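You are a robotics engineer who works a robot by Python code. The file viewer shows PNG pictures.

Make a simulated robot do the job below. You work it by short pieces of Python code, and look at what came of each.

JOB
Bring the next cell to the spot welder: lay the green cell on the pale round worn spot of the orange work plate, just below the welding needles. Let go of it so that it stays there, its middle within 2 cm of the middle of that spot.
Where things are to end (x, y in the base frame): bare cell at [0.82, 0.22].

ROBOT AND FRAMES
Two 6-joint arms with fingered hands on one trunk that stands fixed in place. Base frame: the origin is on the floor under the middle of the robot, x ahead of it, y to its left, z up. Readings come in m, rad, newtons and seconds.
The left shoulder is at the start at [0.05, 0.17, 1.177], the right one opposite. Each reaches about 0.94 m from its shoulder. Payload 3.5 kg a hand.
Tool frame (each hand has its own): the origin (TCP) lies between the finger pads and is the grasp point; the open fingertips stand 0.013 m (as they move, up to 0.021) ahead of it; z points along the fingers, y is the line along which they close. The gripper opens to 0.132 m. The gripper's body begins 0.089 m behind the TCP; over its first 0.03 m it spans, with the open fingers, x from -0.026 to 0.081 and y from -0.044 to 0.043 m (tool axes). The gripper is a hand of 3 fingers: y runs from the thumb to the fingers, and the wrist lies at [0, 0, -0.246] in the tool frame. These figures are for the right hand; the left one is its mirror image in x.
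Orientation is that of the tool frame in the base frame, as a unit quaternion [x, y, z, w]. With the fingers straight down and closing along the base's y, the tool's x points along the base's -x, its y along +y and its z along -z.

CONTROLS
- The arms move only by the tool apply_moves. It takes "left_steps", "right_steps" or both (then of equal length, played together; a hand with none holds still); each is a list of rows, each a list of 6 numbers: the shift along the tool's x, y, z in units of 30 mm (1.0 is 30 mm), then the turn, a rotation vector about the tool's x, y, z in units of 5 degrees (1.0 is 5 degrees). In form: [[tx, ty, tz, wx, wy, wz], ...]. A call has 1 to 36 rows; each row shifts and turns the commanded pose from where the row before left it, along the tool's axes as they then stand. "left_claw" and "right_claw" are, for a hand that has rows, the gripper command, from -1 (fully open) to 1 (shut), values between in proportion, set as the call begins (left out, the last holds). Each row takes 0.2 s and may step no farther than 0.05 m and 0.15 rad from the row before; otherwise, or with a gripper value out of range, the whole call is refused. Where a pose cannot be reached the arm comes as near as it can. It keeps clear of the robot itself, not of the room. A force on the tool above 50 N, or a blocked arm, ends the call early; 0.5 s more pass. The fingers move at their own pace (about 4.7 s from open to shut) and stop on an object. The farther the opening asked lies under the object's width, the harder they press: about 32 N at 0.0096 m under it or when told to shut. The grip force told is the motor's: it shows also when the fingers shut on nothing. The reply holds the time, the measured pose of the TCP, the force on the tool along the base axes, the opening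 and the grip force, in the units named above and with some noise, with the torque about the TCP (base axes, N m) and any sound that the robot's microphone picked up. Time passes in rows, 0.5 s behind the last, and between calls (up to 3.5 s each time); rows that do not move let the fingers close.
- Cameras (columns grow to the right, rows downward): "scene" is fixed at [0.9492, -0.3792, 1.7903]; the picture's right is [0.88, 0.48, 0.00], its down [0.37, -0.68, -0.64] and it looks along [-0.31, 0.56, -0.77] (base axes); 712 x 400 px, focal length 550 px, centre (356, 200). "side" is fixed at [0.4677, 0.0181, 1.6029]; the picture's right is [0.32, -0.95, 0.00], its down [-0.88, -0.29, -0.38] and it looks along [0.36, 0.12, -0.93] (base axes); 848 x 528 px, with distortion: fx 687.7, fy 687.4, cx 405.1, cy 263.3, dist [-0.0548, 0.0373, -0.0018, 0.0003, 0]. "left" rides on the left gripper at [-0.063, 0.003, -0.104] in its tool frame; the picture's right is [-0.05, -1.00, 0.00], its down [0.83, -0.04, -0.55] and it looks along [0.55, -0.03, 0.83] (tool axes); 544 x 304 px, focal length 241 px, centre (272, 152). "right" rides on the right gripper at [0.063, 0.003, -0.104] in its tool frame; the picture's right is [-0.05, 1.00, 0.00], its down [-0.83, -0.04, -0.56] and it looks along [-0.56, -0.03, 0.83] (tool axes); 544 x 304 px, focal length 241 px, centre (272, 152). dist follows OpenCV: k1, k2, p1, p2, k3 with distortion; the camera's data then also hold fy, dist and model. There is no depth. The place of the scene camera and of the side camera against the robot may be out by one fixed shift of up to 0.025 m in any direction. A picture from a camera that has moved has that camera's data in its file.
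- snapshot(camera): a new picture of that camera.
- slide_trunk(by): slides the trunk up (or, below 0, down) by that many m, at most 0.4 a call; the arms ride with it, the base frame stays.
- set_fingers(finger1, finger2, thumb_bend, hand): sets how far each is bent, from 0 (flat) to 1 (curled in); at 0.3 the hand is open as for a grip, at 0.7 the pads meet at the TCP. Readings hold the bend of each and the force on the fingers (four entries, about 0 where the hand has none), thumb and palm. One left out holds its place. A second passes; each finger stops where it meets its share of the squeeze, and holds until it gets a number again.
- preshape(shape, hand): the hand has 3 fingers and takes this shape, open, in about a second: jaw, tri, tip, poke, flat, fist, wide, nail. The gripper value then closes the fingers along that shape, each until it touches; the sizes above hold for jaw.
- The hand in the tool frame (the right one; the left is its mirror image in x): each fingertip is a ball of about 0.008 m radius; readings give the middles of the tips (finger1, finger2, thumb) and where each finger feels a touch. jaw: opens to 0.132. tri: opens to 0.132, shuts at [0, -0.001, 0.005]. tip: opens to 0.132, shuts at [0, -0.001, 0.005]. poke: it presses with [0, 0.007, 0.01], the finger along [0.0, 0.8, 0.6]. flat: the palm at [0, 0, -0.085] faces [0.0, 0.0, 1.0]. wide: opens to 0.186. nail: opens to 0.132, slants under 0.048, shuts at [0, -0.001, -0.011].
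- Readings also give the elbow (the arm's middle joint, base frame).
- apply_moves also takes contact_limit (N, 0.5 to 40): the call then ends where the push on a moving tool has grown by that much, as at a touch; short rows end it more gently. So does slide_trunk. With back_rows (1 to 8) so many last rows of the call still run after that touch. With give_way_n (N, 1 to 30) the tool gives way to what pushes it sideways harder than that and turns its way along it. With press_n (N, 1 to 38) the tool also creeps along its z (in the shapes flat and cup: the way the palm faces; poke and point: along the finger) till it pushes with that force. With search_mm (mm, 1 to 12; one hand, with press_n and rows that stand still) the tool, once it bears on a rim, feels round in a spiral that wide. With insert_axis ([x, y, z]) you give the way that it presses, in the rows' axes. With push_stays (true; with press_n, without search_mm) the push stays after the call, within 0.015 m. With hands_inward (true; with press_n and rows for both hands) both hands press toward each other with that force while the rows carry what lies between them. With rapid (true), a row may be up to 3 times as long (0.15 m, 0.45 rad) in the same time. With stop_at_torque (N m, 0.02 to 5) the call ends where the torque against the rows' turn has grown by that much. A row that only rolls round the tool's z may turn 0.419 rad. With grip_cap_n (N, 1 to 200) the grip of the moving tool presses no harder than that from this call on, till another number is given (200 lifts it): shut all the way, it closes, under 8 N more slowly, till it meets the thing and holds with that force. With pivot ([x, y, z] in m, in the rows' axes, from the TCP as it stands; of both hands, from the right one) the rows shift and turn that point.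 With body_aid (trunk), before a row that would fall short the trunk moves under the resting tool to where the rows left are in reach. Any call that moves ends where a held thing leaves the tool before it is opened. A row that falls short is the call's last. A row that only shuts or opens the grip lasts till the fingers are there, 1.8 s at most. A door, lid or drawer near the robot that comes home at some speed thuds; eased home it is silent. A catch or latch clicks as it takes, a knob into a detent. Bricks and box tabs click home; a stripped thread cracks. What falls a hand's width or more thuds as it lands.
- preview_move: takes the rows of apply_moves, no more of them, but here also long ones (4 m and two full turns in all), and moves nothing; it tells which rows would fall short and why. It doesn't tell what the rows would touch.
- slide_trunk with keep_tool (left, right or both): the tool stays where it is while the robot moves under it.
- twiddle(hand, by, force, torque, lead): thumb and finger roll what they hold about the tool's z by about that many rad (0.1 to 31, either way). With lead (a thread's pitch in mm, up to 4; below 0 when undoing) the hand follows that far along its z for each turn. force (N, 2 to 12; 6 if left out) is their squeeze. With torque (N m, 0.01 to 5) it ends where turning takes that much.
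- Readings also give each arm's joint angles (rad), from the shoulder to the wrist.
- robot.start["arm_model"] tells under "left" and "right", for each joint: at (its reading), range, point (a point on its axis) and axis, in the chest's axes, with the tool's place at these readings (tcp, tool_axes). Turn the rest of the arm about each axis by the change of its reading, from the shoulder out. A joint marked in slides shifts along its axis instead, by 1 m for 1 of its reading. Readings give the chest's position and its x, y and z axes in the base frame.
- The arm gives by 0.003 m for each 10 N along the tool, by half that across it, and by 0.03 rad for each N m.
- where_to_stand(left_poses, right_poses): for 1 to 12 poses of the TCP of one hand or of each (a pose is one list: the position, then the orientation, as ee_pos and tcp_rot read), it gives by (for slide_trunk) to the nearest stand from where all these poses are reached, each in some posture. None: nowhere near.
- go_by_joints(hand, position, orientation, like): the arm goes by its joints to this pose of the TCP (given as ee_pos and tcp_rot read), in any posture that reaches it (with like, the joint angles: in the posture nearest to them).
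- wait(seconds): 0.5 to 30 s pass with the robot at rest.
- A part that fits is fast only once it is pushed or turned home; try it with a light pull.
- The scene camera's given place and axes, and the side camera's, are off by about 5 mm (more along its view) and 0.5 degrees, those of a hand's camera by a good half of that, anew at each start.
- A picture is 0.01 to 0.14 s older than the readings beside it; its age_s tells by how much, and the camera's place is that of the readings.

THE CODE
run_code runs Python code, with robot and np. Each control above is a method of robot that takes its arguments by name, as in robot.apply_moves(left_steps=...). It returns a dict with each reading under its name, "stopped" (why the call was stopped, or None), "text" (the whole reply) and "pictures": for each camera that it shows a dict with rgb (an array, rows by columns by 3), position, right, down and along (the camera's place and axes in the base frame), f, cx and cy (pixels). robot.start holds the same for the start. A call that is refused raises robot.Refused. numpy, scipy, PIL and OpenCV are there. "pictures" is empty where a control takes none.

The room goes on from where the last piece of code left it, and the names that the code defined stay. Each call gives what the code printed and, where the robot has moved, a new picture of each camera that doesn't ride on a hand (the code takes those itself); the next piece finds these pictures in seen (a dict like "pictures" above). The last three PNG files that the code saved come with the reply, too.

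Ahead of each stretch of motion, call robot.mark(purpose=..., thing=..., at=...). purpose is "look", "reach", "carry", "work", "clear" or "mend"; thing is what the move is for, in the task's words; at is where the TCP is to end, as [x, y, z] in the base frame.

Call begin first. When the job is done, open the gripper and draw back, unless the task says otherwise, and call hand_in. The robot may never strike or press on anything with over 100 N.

Request:
begin()

```text
The code runs in /workdir/runs/start0.
clock: 0.0
left_ee_pos: [0.5367, 0.4019, 1.0362]
left_tcp_rot: [0.0, 1.0, 0.0, -0.001]
left_wrist_force: [1.0, -0.4, 1.0]
left_moment: [0.0, 0.0, 0.0]
left_finger_gap: 0.1319
left_finger_force: 0.0
left_shape: jaw
left_bend: [0.3, 0.3, 0.3]
left_finger forces: [0.0, 0.0, 0.0, 0.0, 0.0, 0.1]
left_fingertips: [[-0.012, 0.074, 0.0058], [0.012, 0.0733, 0.0048], [0.0006, -0.0752, 0.0042]]
left_joint angles: [0.447, 1.766, 0.0, 0.129, 0.0, -1.766, 1.124]
left_elbow: [0.4509, 0.3598, 1.264]
right_ee_pos: [0.6448, -0.0538, 1.0009]
right_tcp_rot: [0.0, 1.0, 0.0, -0.001]
right_wrist_force: [0.9, -0.1, 0.9]
right_moment: [-0.01, 0.05, 0.04]
right_finger_gap: 0.132
right_finger_force: 0.0
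right_shape: jaw
right_bend: [0.3, 0.3, 0.3]
right_finger forces: [0.0, 0.1, 0.0, 0.0, 0.0, 0.0]
right_fingertips: [[0.0125, 0.0736, 0.005], [-0.0123, 0.0739, 0.005], [-0.0003, -0.075, 0.0043]]
right_joint angles: [-0.194, 1.689, 0.0, 0.188, 0.0, -1.689, -1.377]
right_elbow: [0.5473, -0.0748, 1.2382]
trunk travel left (down, up): [-0.662, 0.048]
chest position: [0.0021, 0.0007, 1.1769]
chest axes: [[1.0, -0.0002, -0.001], [0.0002, 1.0, -0.0004], [0.001, 0.0004, 1.0]]
at 0 s; pictures: scene, side
```

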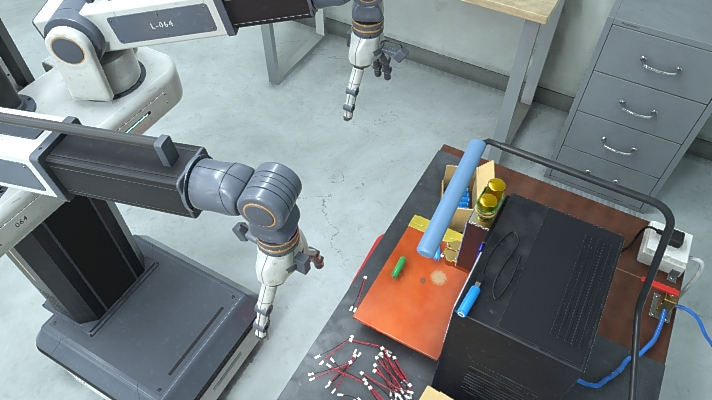

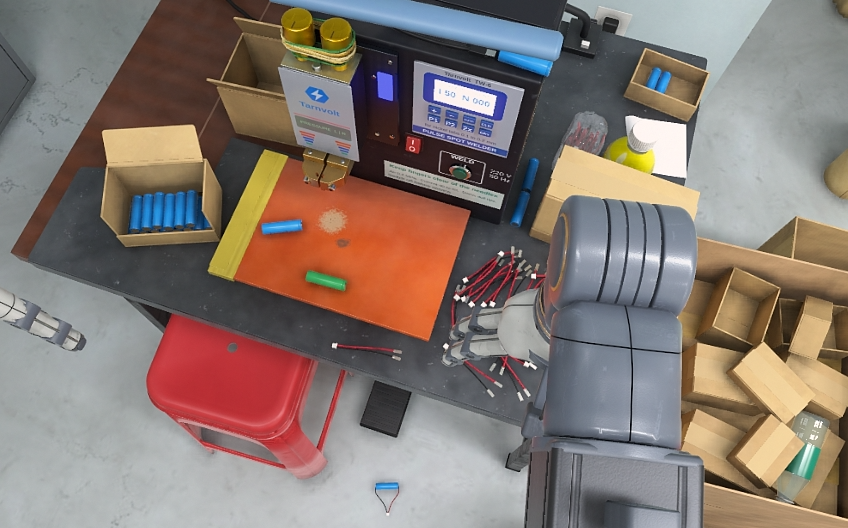

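```python
import cv2, numpy as np
from PIL import Image
S=robot.start
print(S.keys())
P=S['pictures']
for k,v in P.items():
    print(k,{a:(b if a!='rgb' else b.shape) for a,b in v.items()})
def crop(p,x0,y0,x1,y1,s,name):
    im=Image.fromarray(p['rgb']).crop((x0,y0,x1,y1)).resize(((x1-x0)*s,(y1-y0)*s),Image.BICUBIC); im.save(name)
crop(P['scene'],340,160,540,340,6,'a.png')
crop(P['side'],220,110,420,320,6,'b.png')
print(S['arm_model'])
```

```text
dict_keys(['stopped', 'text', 'clock', 'left_ee_pos', 'left_tcp_rot', 'left_wrist_force', 'left_moment', 'left_finger_gap', 'left_finger_force', 'left_shape', 'left_bend', 'left_finger forces', 'left_fingertips', 'left_joint angles', 'left_elbow', 'right_ee_pos', 'right_tcp_rot', 'right_wrist_force', 'right_moment', 'right_finger_gap', 'right_finger_force', 'right_shape', 'right_bend', 'right_finger forces', 'right_fingertips', 'right_joint angles', 'right_elbow', 'trunk travel left (down, up)', 'chest position', 'chest axes', 'pictures', 'arm_model'])
scene {'position': array([ 0.9492, -0.3792,  1.7903]), 'right': array([0.8759, 0.4824, 0.    ]), 'down': array([ 0.3718, -0.675 , -0.6373]), 'along': array([-0.3074,  0.5582, -0.7706]), 'f': 549.5, 'cx': 356.0, 'cy': 200.0, 'age_s': 0.098, 'rgb': (400, 712, 3)}
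right {'position': array([ 0.5819, -0.0515,  1.1063]), 'right': array([ 5.320e-02,  9.986e-01, -5.000e-04]), 'down': array([ 0.8315, -0.044 ,  0.5538]), 'along': array([ 0.553 , -0.0299, -0.8326]), 'f': 240.9, 'cx': 272.0, 'cy': 152.0, 'age_s': 0.124, 'rgb': (304, 544, 3)}
left {'position': array([0.6   , 0.4045, 1.1399]), 'right': array([ 5.230e-02, -9.987e-01, -6.000e-04]), 'down': array([-0.8294, -0.0438,  0.557 ]), 'along': array([-0.5563, -0.0286, -0.8305]), 'f': 240.9, 'cx': 272.0, 'cy': 152.0, 'age_s': 0.114, 'rgb': (304, 544, 3)}
side {'position': array([0.4677, 0.0181, 1.6029]), 'right': array([ 0.3161, -0.9487,  0.    ]), 'down': array([-0.8781, -0.2925, -0.3787]), 'along': array([ 0.3593,  0.1197, -0.9255]), 'f': 687.7, 'cx': 405.1, 'cy': 263.3, 'fy': 687.4, 'dist': array([-0.0548,  0.0373, -0.0018,  0.0003,  0.    ]), 'model': 'radial', 'age_s': 0.096, 'rgb': (528, 848, 3)}
{'left': {'at': [0.44611, 1.76662, 0.00017, 0.12846, 0.0, -1.76662, 1.12452], 'range': [[-1.8675, 1.8675], [0.66323, 2.40855], [0.0, 0.0], [0.0, 0.27925], [-2.86234, 2.86234], [-2.00713, 2.00713], [-3.00197, 3.00197]], 'point': [[0.0489, 0.1695, -0.1291], [0.0488, 0.1695, 0.0009], [0.3142, 0.2964, 0.0596], [0.4456, 0.3592, 0.0886], [0.4456, 0.3592, 0.0886], [0.5341, 0.4015, 0.1082], [0.5342, 0.4016, 0.0432]], 'axis': [[-0.001, -0.0004, 1.0], [0.4314, -0.9022, 0.0], [0.0, 0.0, 0.0], [0.8847, 0.4231, 0.1957], [-0.8847, -0.4231, -0.1957], [0.4314, -0.9021, 0.0], [-0.001, -0.0005, 1.0]], 'slides': [False, False, False, True, False, False, False], 'tcp': [0.5343, 0.4017, -0.1381], 'tool_axes': [[-1.0, 0.0002, -0.001], [0.0002, 1.0, 0.0005], [0.001, 0.0005, -1.0]]}, 'right': {'at': [-0.19286, 1.69018, 0.0, 0.18884, 0.0, -1.69018, -1.37759], 'range': [[-1.8675, 1.8675], [0.66323, 2.40855], [0.0,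 0.0], [0.0, 0.27925], [-2.86234, 2.86234], [-2.00713, 2.00713], [-3.00197, 3.00197]], 'point': [[0.0489, -0.1705, -0.1293], [0.0488, -0.1705, 0.0007], [0.3411, -0.1134, 0.0368], [0.5446, -0.0737, 0.0619], [0.5446, -0.0737, 0.0619], [0.642, -0.0547, 0.0739], [0.6421, -0.0546, 0.0089]], 'axis': [[0.001, 0.0004, -1.0], [0.1917, -0.9815, -0.0002], [0.0, 0.0, 0.0], [0.9743, 0.1903, 0.1202], [0.9743, 0.1903, 0.1202], [0.1917, -0.9815, -0.0002], [0.0011, 0.0004, -1.0]], 'slides': [False, False, False, True, False, False, False], 'tcp': [0.6423, -0.0546, -0.1725], 'tool_axes': [[-1.0, 0.0003, -0.0011], [0.0003, 1.0, 0.0004], [0.0011, 0.0004, -1.0]]}}
at 0 s; pictures: a.png, b.png
```

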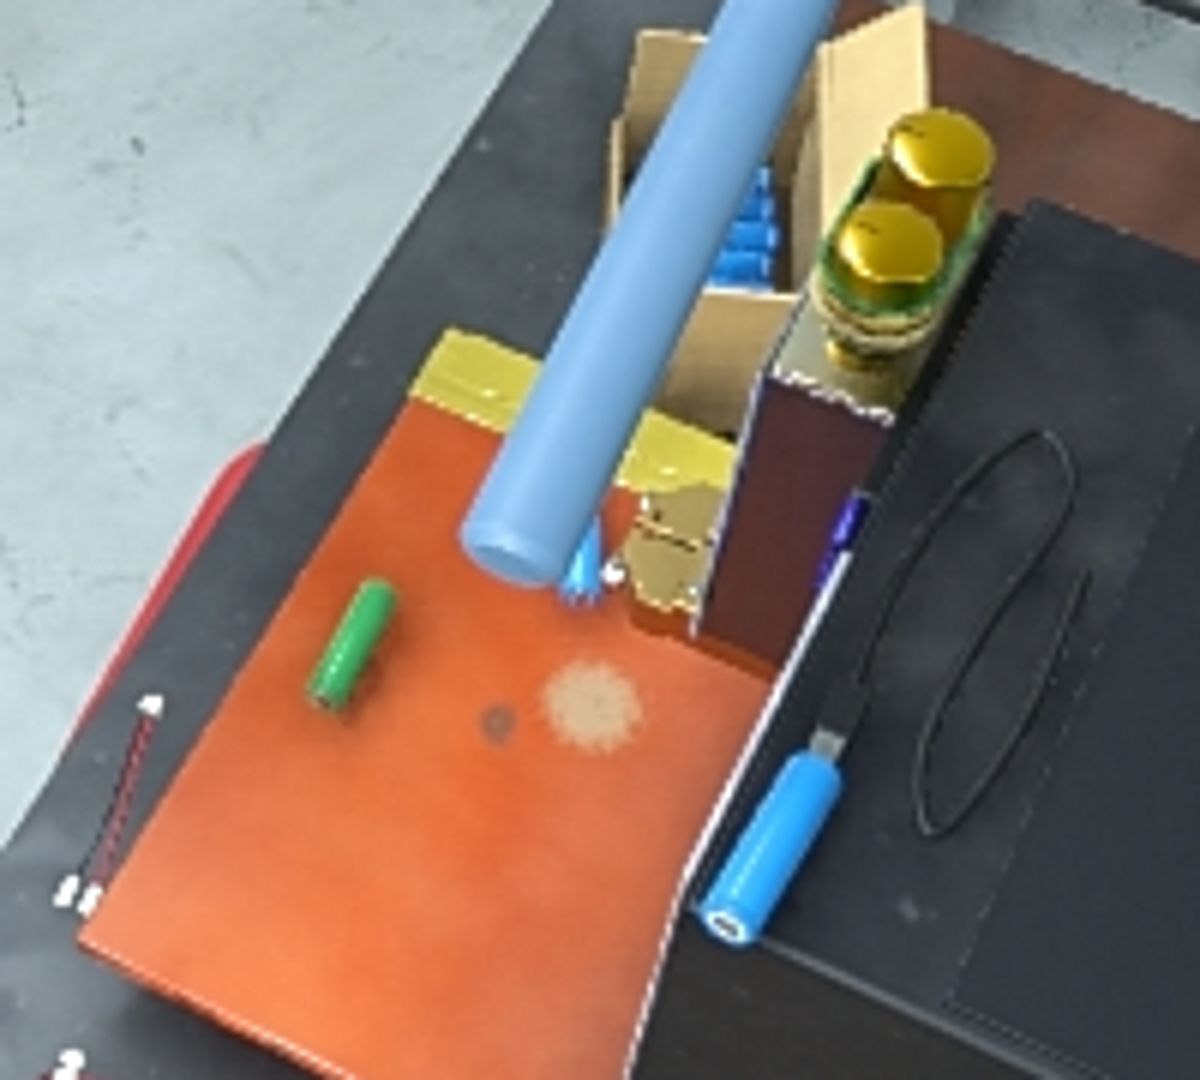

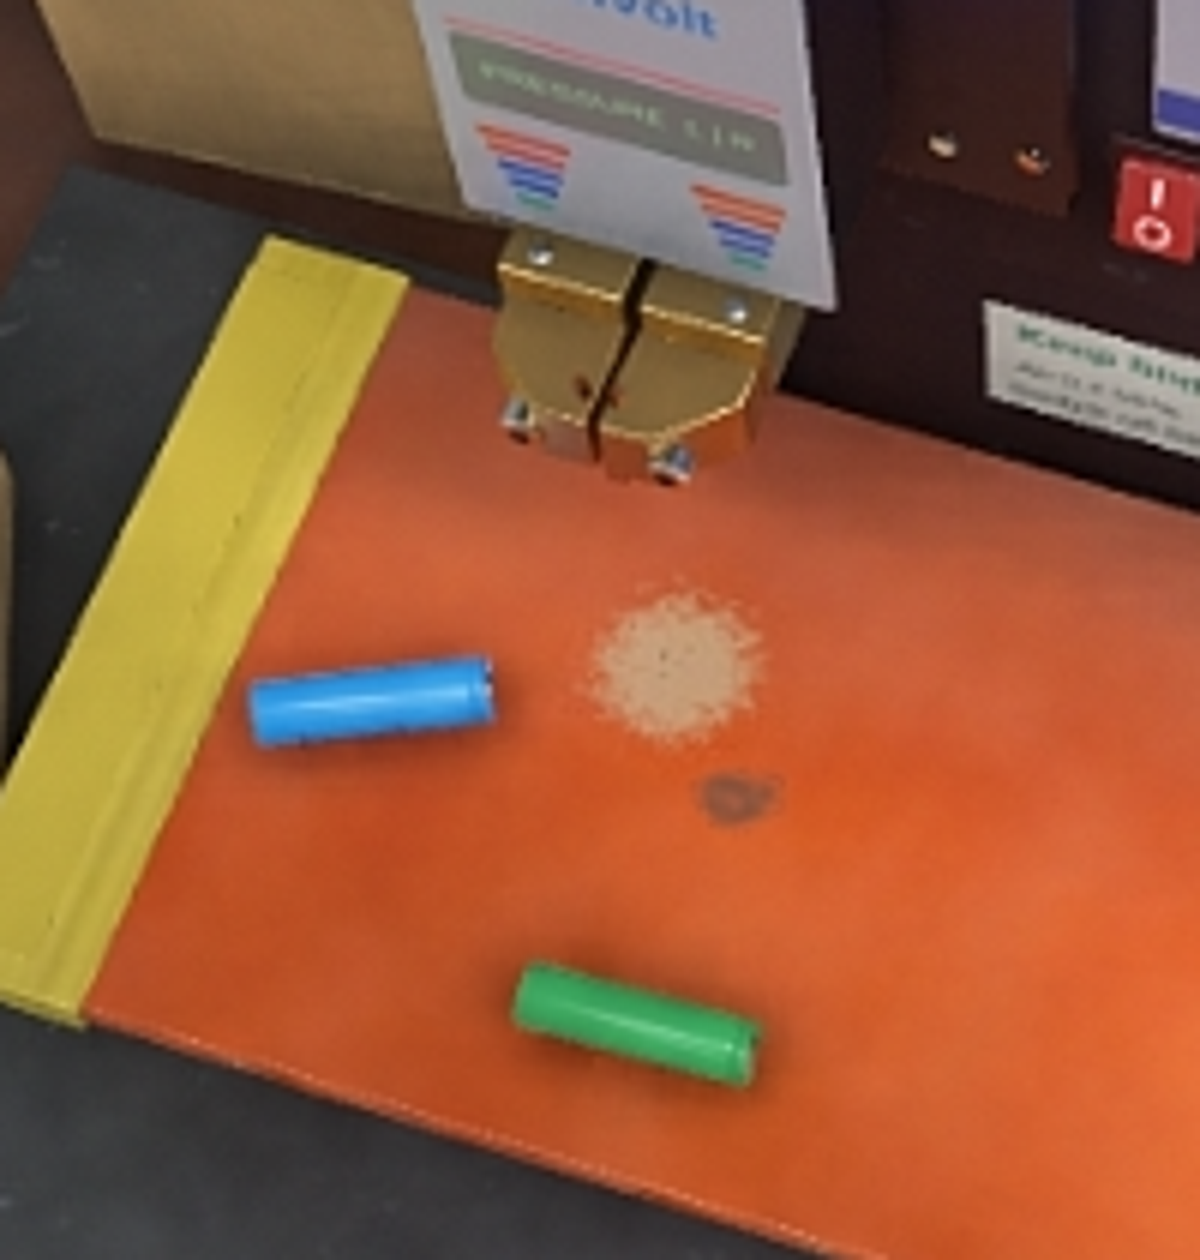

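```python
def ray(p,u,v):
    if 'dist' in p:
        K=np.array([[p['f'],0,p['cx']],[0,p['fy'],p['cy']],[0,0,1]])
        x,y=cv2.undistortPoints(np.array([[[u,v]]],float),K,np.array(p['dist']))[0,0]
    else:
        x=(u-p['cx'])/p['f']; y=(v-p['cy'])/p['f']
    d=x*np.array(p['right'])+y*np.array(p['down'])+np.array(p['along'])
    return np.array(p['position']),d/np.linalg.norm(d)
def tri(*rs):
    A=np.zeros((3,3));b=np.zeros(3)
    for o,d in rs:
        M=np.eye(3)-np.outer(d,d);A+=M;b+=M@o
    X=np.linalg.solve(A,b)
    return X.round(4),[round(float(np.linalg.norm(np.cross(X-o,d))),4) for o,d in rs]
def onz(r,z):
    o,d=r; return (o+d*(z-o[2])/d[2]).round(4)
def proj(p,X):
    d=np.array(X)-p['position']; c=np.array([d@p['right'],d@p['down'],d@p['along']])
    if 'dist' in p:
        K=np.array([[p['f'],0,p['cx']],[0,p['fy'],p['cy']],[0,0,1]])
        return cv2.projectPoints(c[None],np.zeros(3),np.zeros(3),K,np.array(p['dist']))[0][0,0]
    return np.array([p['cx']+p['f']*c[0]/c[2],p['cy']+p['f']*c[1]/c[2]])
A=lambda u,v: ray(P['scene'],340+u/6-.5,160+v/6-.5)
B=lambda u,v: ray(P['side'],220+u/6-.5,110+v/6-.5)
pairs={'spot':((592,706),(677,667)),'dark':((498,722),(735,798)),'green':((352,645),(637,1024)),'greenL':((381,590),(523,995)),'greenR':((324,698),(753,1053)),
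'tape_fl':((413,398),(85,1015)),'blueR':((580,595),(490,690)),'screw':((613,573),(672,463)),'headBR':((695,635),(835,308))}
for k,(a,b) in pairs.items(): print(k,tri(A(*a),B(*b)))
print('plate corner',tri(A(80,940),ray(P['side'],430,339)))
print('knobR',tri(A(890,240),ray(P['side'],336,29)))
print('knobL',tri(A(940,145),ray(P['side'],297,20)))
print('head top R',tri(A(768,372),ray(P['side'],351,83)))
print('lamp end',tri(A(512,555),ray(P['side'],560,45)))
for k in ['left','right']:
    crop(P[k],0,0,544,304,2,k+'.png')
crop(P['side'],200,0,620,260,3,'b.png')
```

```text
spot (array([0.8058, 0.2312, 0.8054]), [0.0028, 0.0028])
dark (array([0.7801, 0.2083, 0.8075]), [0.0029, 0.0029])
green (array([0.7237, 0.2081, 0.8141]), [0.0029, 0.0029])
greenL (array([0.7225, 0.2331, 0.8142]), [0.0034, 0.0034])
greenR (array([0.7249, 0.1832, 0.8155]), [0.0031, 0.0031])
tape_fl (array([0.6931, 0.3219, 0.8035]), [0.0042, 0.0042])
blueR (array([0.7849, 0.2653, 0.8139]), [0.0033, 0.0033])
screw (array([0.8058, 0.222 , 0.9005]), [0.0021, 0.0021])
headBR (array([0.8398, 0.2003, 0.9175]), [0.0031, 0.0031])
plate corner (array([0.6943, 0.0643, 0.8106]), [0.0035, 0.0035])
knobR (array([0.8618, 0.2174, 1.106 ]), [0.0023, 0.0023])
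knobL (array([0.8617, 0.2565, 1.1049]), [0.0029, 0.0029])
head top R (array([0.8425, 0.1991, 1.0572]), [0.0017, 0.0017])
lamp end (array([0.8317, 0.0183, 1.1926]), [0.0015, 0.0015])
at 0 s; pictures: left.png, right.png, b.png
```

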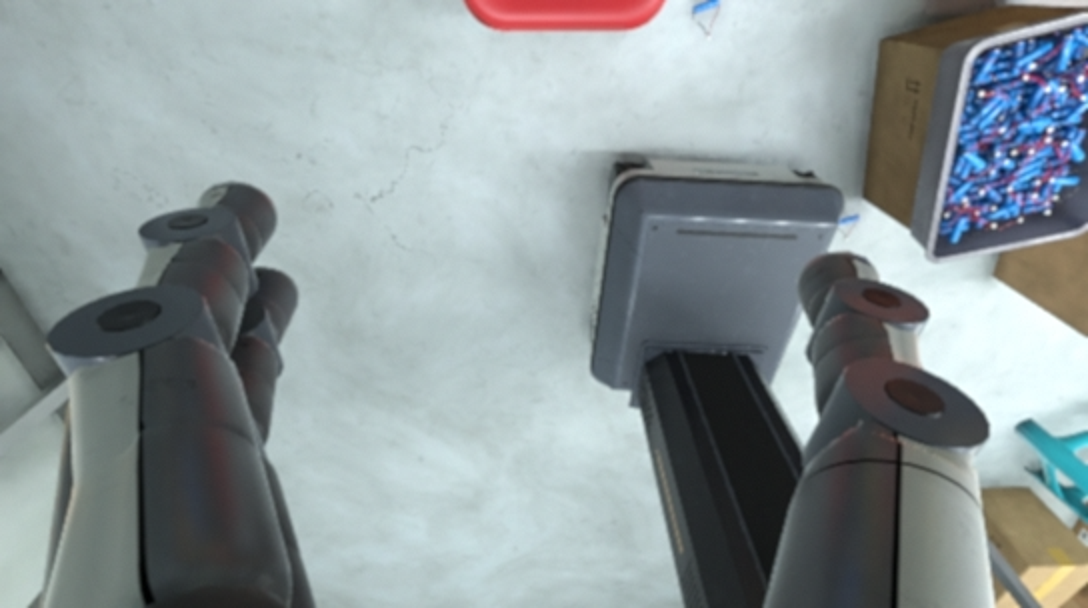

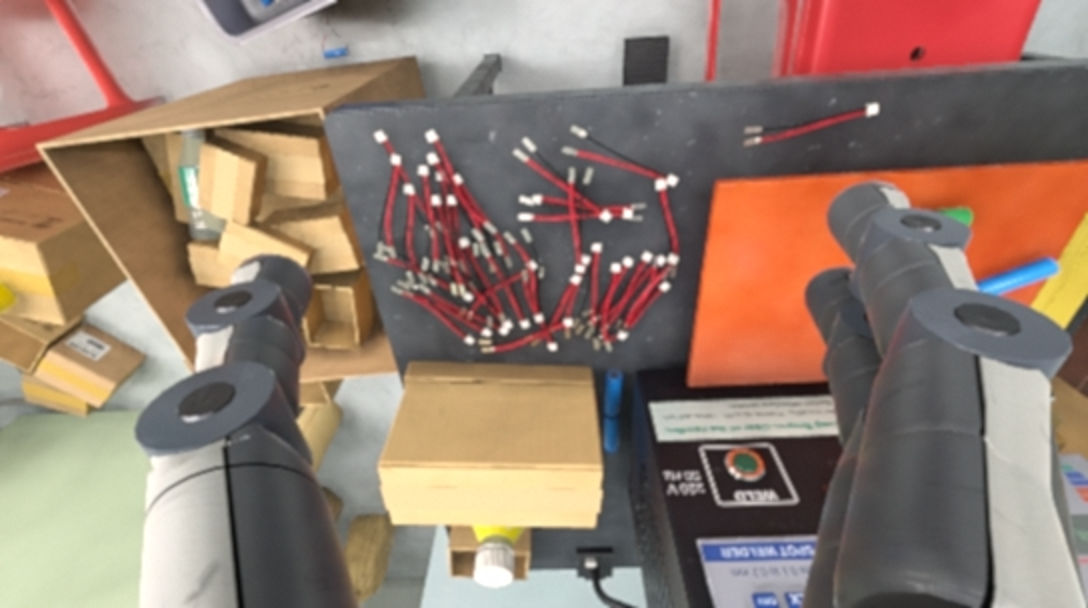

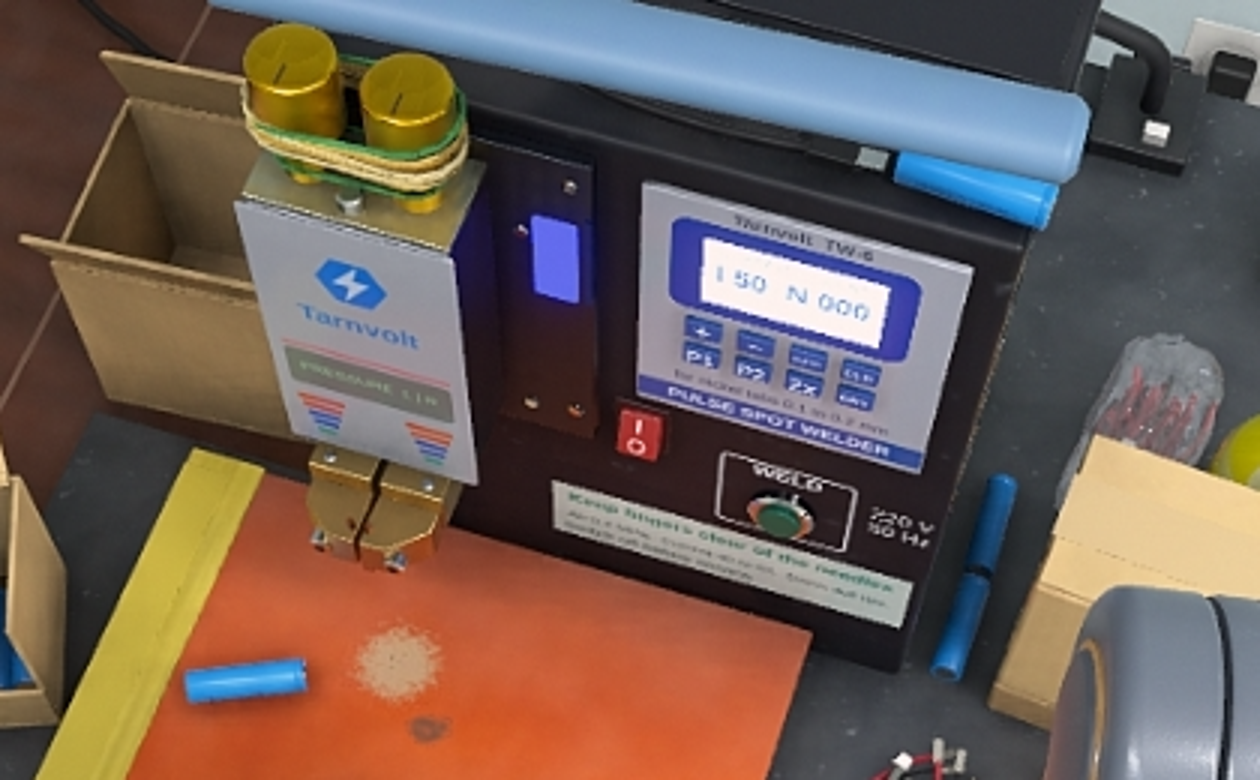

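```python
from scipy.spatial.transform import Rotation as Rot
def avgshot(cam,n=6):
    ps=[robot.snapshot(camera=cam)['pictures'][cam] for _ in range(n)]
    p=dict(ps[-1]); p['rgb']=np.mean([q['rgb'].astype(float) for q in ps],0).round().astype(np.uint8)
    for k in ['position','right','down','along']: p[k]=np.mean([q[k] for q in ps],0)
    return p
Q={c:avgshot(c) for c in ['scene','side','right']}
def tips(r,h):
    R=Rot.from_quat(r[h+'_tcp_rot']).as_matrix()
    return np.array(r[h+'_ee_pos'])+np.array(r[h+'_fingertips'])@R.T
def cropm(p,x0,y0,x1,y1,s,pts=(),rad=0.008):
    im=np.array(Image.fromarray(p['rgb']).crop((x0,y0,x1,y1)).resize(((x1-x0)*s,(y1-y0)*s),Image.BICUBIC))
    for X in pts:
        u,v=proj(p,X); rr=p['f']*rad/((np.array(X)-p['position'])@p['along'])*s
        cv2.circle(im,(int((u-x0+.5)*s),int((v-y0+.5)*s)),max(2,int(rr)),(255,0,255),1)
    return im
T=np.vstack([tips(S,'left'),tips(S,'right')])
a=np.hstack([cropm(Q['scene'],325,45,415,135,6,T),cropm(Q['scene'],240,250,330,340,6,T)])
b=np.hstack([cropm(Q['side'],20,290,110,380,6,T),cropm(Q['side'],425,295,515,385,6,T)])
Image.fromarray(np.vstack([a,b])).save('a.png')
crop(Q['right'],300,20,544,260,5,'b.png')
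crop(Q['side'],300,150,544,390,5,'c.png')
```

```text
at 0 s; pictures: a.png, b.png, c.png
```

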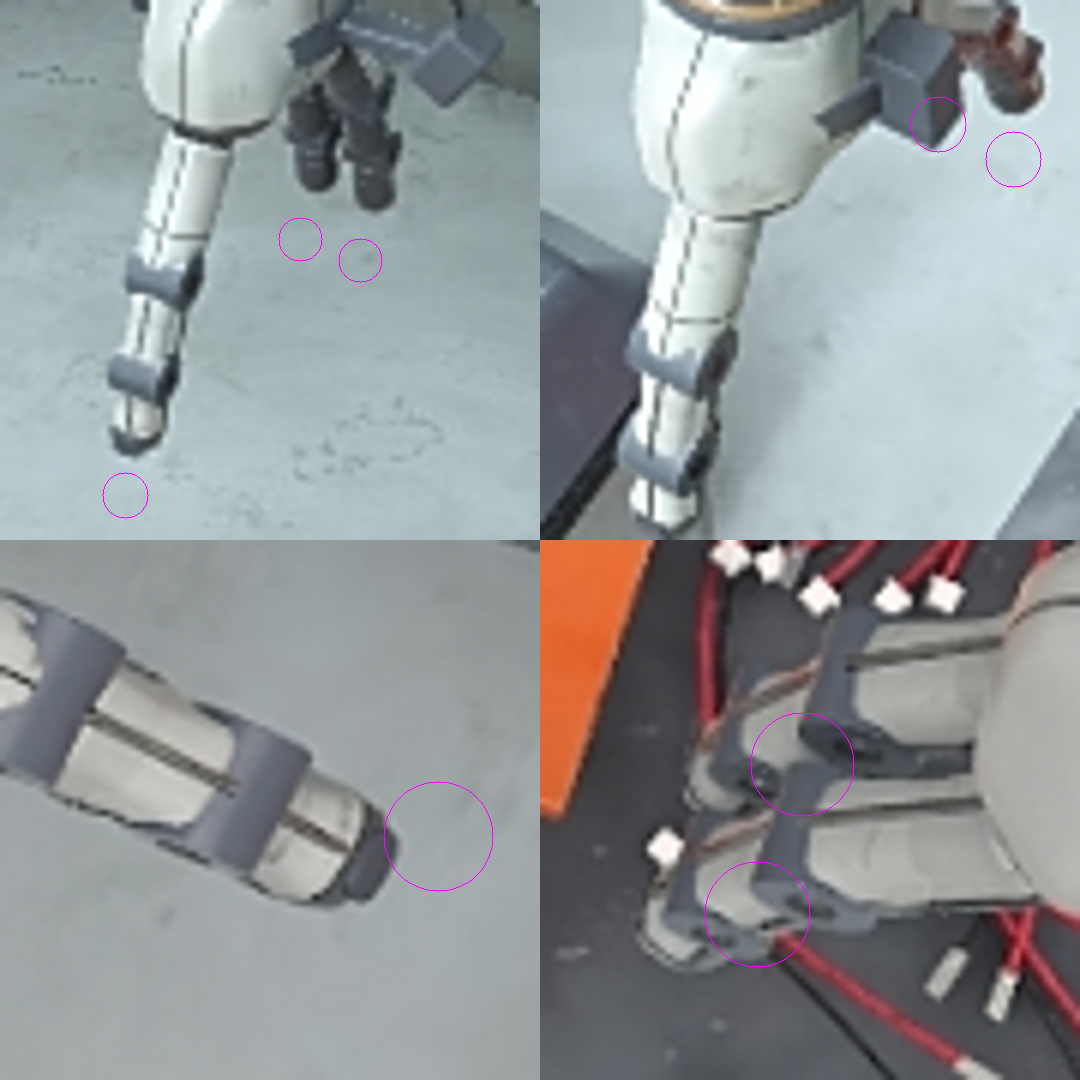

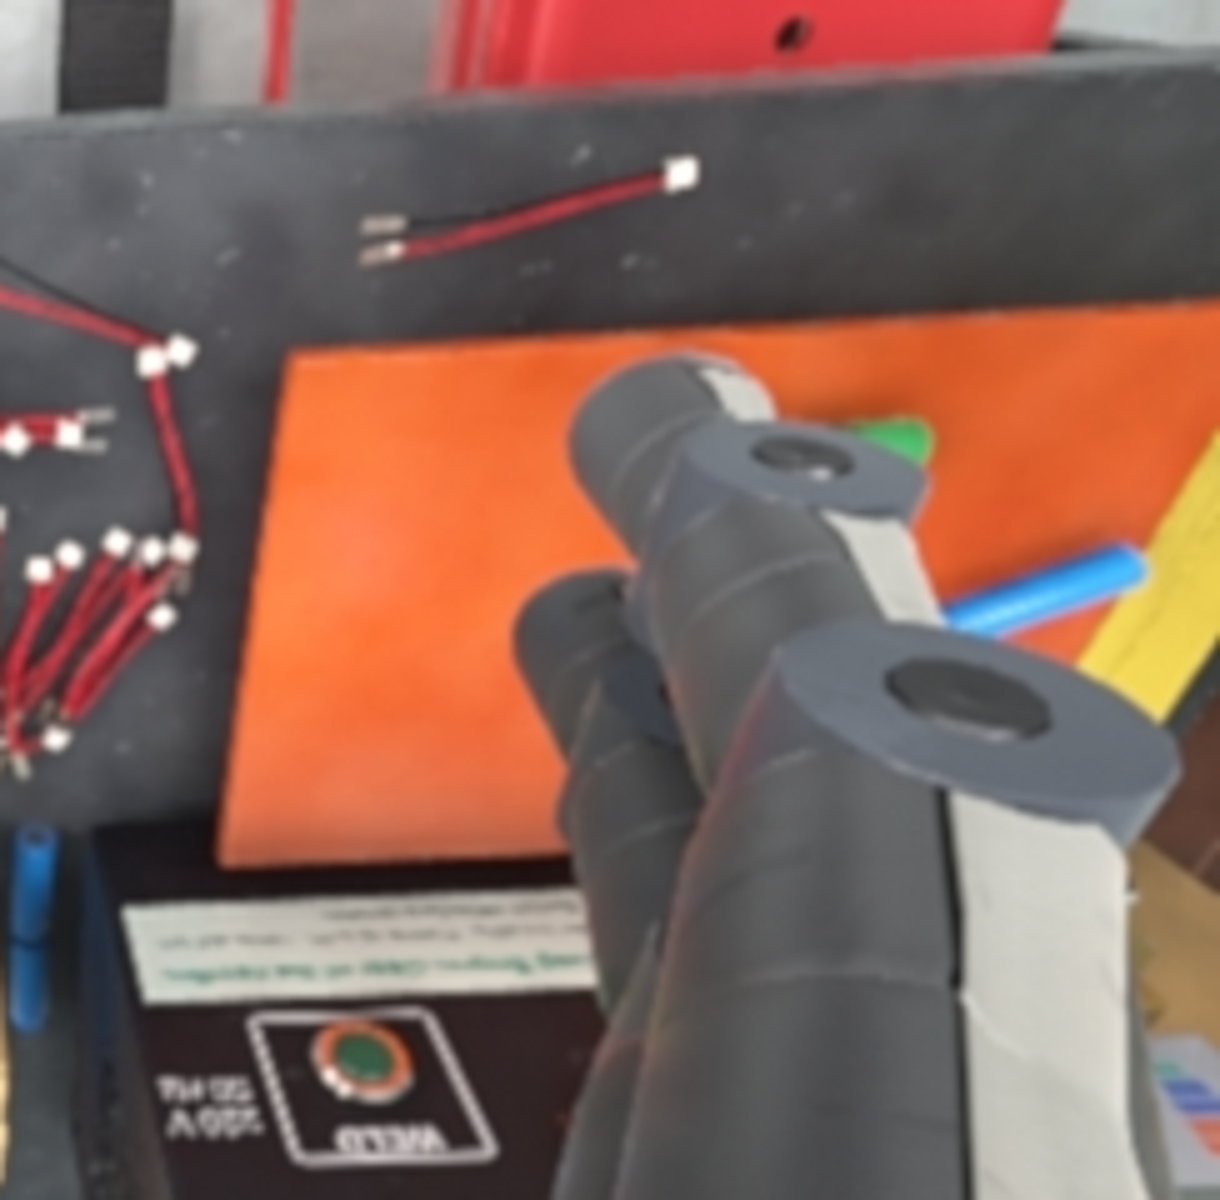

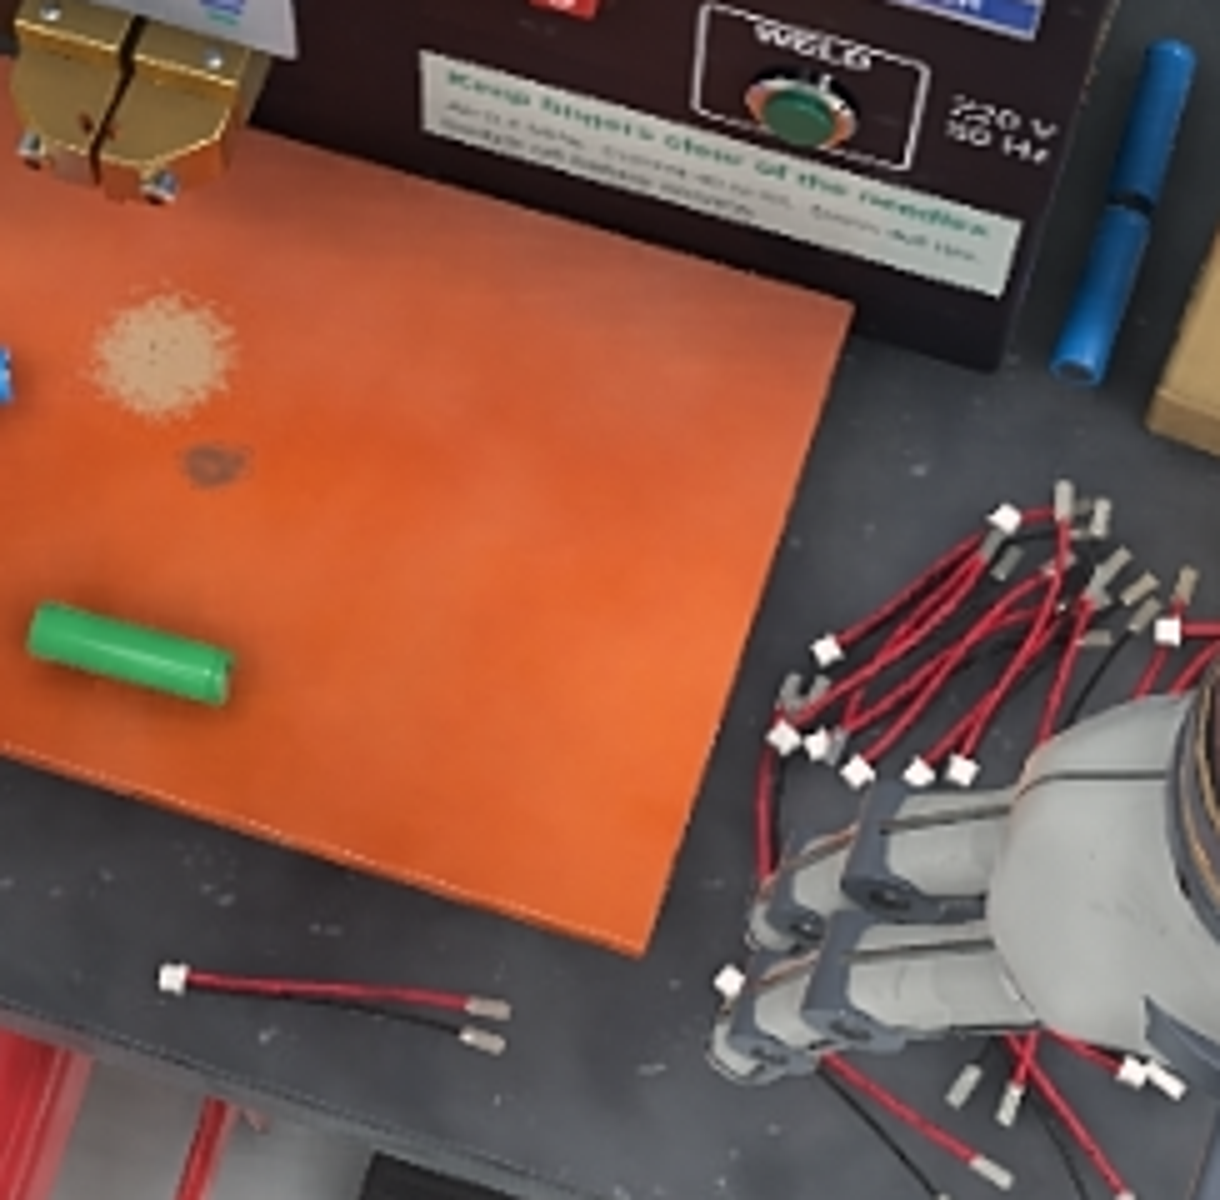

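```python
from scipy.optimize import least_squares
def px(x0,y0,s): return lambda u,v:(x0+u/s-.5,y0+v/s-.5)
sa=px(340,160,6); sb=px(220,110,6); rc=px(300,20,5); sc=px(300,150,5)
obs=[] # (picture key, camera, point name, uv)
known={'l1':T[0],'l2':T[1],'lt':T[2],'r1':T[3],'r2':T[4]}
f=px(325,45,6); obs+=[('scene','l1',f(373,189)),('scene','l2',f(314,170)),('scene','lt',f(136,430))]
f=px(240,250,6); obs+=[('scene','r2',f(476,87))]
f=px(20,290,6); obs+=[('side','lt',f(343,308))]
f=px(425,295,6); obs+=[('side','r1',f(152,380)),('side','r2',f(198,232))]
for k,(a,b) in pairs.items(): obs+=[('scene',k,sa(*a)),('side',k,sb(*b))]
com={'con':((681,173),(172,978)),'pnr':((290,352),(644,948)),'pfr':((219,865),(853,303)),'lab1':((124,906),(1002,296)),'lab2':((145,1003),(1021,220)),'btn':((362,1058),(797,116)),
'c1':((161,616),(825,649)),'c2':((183,548),(783,737)),'c3':((117,541),(857,771)),'c4':((39,569),(961,769)),'c5':((57,739),(1004,518))}
for k,(a,b) in com.items(): obs+=[('right',k,rc(*a)),('side',k,sc(*b))]
obs+=[('scene','con',sa(151,705)),('scene','pnr',sa(80,940)),('scene','knobR',sa(890,240)),('side','knobR',(336,29)),('scene','headTR',sa(768,372)),('side','headTR',(351,83))]
pics=dict(Q); camof={'scene':'scene','side':'side','right':'right'}
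def adj(p,cam,x):
    i={'scene':3,'side':9,'right':15,'left':21}[cam]
    q=dict(p); M=np.array([p['right'],p['down'],p['along']]).T
    q['position']=p['position']+M@x[i:i+3]+(x[:3] if cam in('scene','side') else 0)
    M=M@Rot.from_rotvec(x[i+3:i+6]).as_matrix()
    q['right'],q['down'],q['along']=M.T
    return q
def bundle():
    names=sorted({o[1] for o in obs}-set(known))
    X0=[tri(*[ray(pics[o[0]],*o[2]) for o in obs if o[1]==n])[0] for n in names]
    sig=np.array([.015]*3+([.004,.004,.007]+[.007]*3)*2+([.002,.002,.003]+[.004]*3)*2)
    def res(x):
        C={k:adj(p,camof[k],x) for k,p in pics.items()}
        pts=dict(zip(names,x[27:].reshape(-1,3)));pts.update(known)
        return np.concatenate([x[:27]/sig]+[(proj(C[c],pts[n])-uv)/(1.0 if n in known else .6) for c,n,uv in obs])
    s=least_squares(res,np.concatenate([np.zeros(27),np.ravel(X0)]),loss='soft_l1',f_scale=2,x_scale=.005)
    return s.x[:27],dict(zip(names,s.x[27:].reshape(-1,3))),s
cx,pts,s=bundle()
print(cx.round(4),np.abs(s.fun).max())
for k,v in pts.items(): print(k,v.round(4))
```

```text
[ 0.0063 -0.0075 -0.0068  0.0005 -0.0006  0.0017 -0.0095 -0.0039 -0.0066
  0.0016  0.0002  0.0012 -0.0013 -0.0002  0.0033 -0.0013  0.0004  0.0023
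 -0.0005 -0.0026 -0.0011  0.      0.      0.     -0.     -0.     -0.    ] 1.4213458781025565
blueR [0.7924 0.2556 0.7976]
btn [0.8857 0.0779 0.8725]
c1 [0.8037 0.0367 0.752 ]
c2 [0.7746 0.04   0.7578]
c3 [0.7732 0.0193 0.7536]
c4 [ 0.7815 -0.006   0.7551]
c5 [0.8527 0.0021 0.7554]
con [0.6675 0.1692 0.7488]
dark [0.7878 0.1987 0.7905]
green [0.7311 0.1989 0.7961]
greenL [0.7298 0.2238 0.7964]
greenR [0.7324 0.1737 0.7973]
headBR [0.8471 0.1898 0.9037]
headTR [0.8494 0.1885 1.0461]
knobR [0.8681 0.2063 1.0956]
lab1 [0.891  0.0198 0.8027]
lab2 [0.8905 0.0198 0.8453]
pfr [0.8833 0.0557 0.7913]
pnr [0.7011 0.0558 0.7866]
screw [0.8134 0.2121 0.8863]
spot [0.8135 0.2216 0.7891]
tape_fl [0.7    0.313  0.7856]
at 0 s; pictures: none, as the robot has not moved
```

```python
from scipy.spatial.transform import Slerp
R0=Rot.from_matrix(np.diag([-1.,1,-1]))
def ori(yaw,th=50,rho=10.3): return Rot.from_euler('z',yaw,degrees=True)*Rot.from_euler('y',-th,degrees=True)*R0*Rot.from_euler('z',rho,degrees=True)
m_tool=np.array([0.006,0,0.012])
def pose(r): return np.array(r['left_ee_pos']),Rot.from_quat(r['left_tcp_rot'])
def rows_from(p,R,path):
    out=[]
    for q,Rq in path:
        out.append(list(R.inv().apply(q-p)/.03)+list(np.degrees((R.inv()*Rq).as_rotvec())/5)); p,R=q,Rq
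    return [[float(a) for a in r] for r in out]
def line(p,R,q,Rq,n,ctrl=None):
    sl=Slerp([0,1],Rot.concatenate([R,Rq])); out=[]
    for i in range(1,n+1):
        t=i/n; t=t*t*(3-2*t)
        c=(p+q)/2 if ctrl is None else ctrl
        out.append(((1-t)**2*p+2*t*(1-t)*c+t*t*q,sl(t)))
    return out
claw=lambda w:1-2*w/0.132
cell=pts['green'].copy(); Rg=ori(3)
pre=cell+[-0.015,0,0.045]-Rg.apply(m_tool)
p,R=pose(S)
path=line(p,R,pre,Rg,16,ctrl=np.array([0.63,0.23,0.97]))
rows=rows_from(p,R,path)
Rp=ori(-25); place=pts['spot']+[0,0,0.009]-Rp.apply(m_tool)
full=rows_from(p,R,path+[(cell+[0,0,.002]-Rg.apply(m_tool),Rg),(cell+[0,0,.025]-Rg.apply(m_tool),Rg),(place+[0,0,.015],Rp),(place,Rp)])
print(pre,place); print(robot.preview_move(left_steps=full)['text'])
for c in [(-.081,.018,-.089),(-.081,-.012,-.089),(-.045,.018,-.089),(-.028,.044,-.089),(-.028,-.044,-.089),(-.028,.06,-.04),(.028,.044,-.089),(.028,-.044,-.089)]:
    print(c,(place+Rp.apply(c)).round(3))
```

```text
[0.71081159 0.19750388 0.85338003] [0.80819789 0.22293654 0.81030613]
every row is in reach
left fingertips at the last pose, as now bent (base frame): [[0.855, 0.279, 0.828], [0.843, 0.289, 0.81], [0.771, 0.159, 0.799]]
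(-0.081, 0.018, -0.089) [0.796 0.232 0.931]
(-0.081, -0.012, -0.089) [0.78  0.207 0.927]
(-0.045, 0.018, -0.089) [0.778 0.248 0.904]
(-0.028, 0.044, -0.089) [0.783 0.277 0.895]
(-0.028, -0.044, -0.089) [0.737 0.203 0.883]
(-0.028, 0.06, -0.04) [0.826 0.274 0.865]
(0.028, 0.044, -0.089) [0.755 0.301 0.852]
(0.028, -0.044, -0.089) [0.71  0.227 0.84 ]
at 0 s; pictures: scene, side
```

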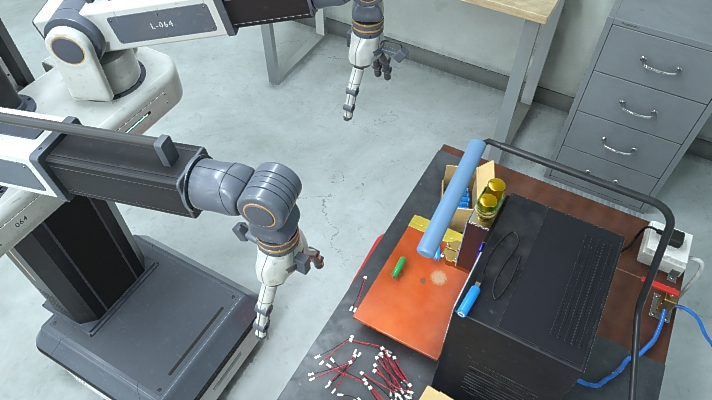

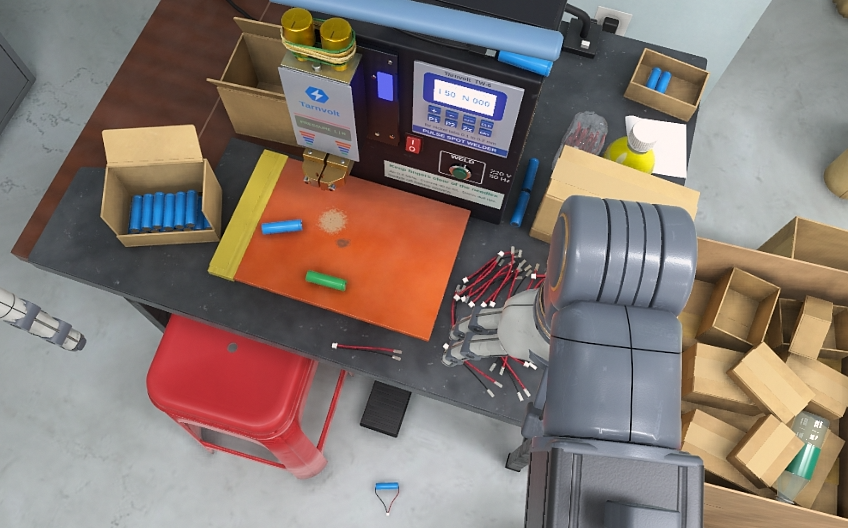

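```python
def show(r):
    print('stopped',r['stopped'])
    for k in ['ee_pos','tcp_rot','wrist_force','moment','finger_gap','finger_force','bend','finger forces','fingertips','joint angles']: print(k,r['left_'+k])
    print('tips',tips(r,'left').round(4))
robot.mark(purpose='reach',thing='green cell',at=[float(a) for a in pre])
r=robot.apply_moves(left_steps=rows,left_claw=claw(0.066))
show(r)
L1=avgshot('left',4); crop(L1,0,0,544,304,3,'a.png')
```

```text
stopped None
ee_pos [0.7088, 0.1977, 0.8552]
tcp_rot [0.056, 0.905, 0.048, 0.419]
wrist_force [-0.1, -0.9, 0.2]
moment [0.0, -0.01, 0.0]
finger_gap 0.0658
finger_force 0.1
bend [0.5, 0.5, 0.5]
finger forces [0.1, 0.0, 0.0, 0.0, 0.1, 0.0]
fingertips [[-0.0119, 0.0414, 0.0054], [0.0115, 0.0414, 0.0055], [0.0, -0.0411, 0.0043]]
joint angles [0.037, 1.239, 0.0, 0.079, -0.037, -0.367, 1.44]
tips [[0.7231 0.2372 0.8662]
 [0.7081 0.2405 0.8485]
 [0.7096 0.1572 0.8469]]
at 4 s; pictures: scene, side, a.png
```

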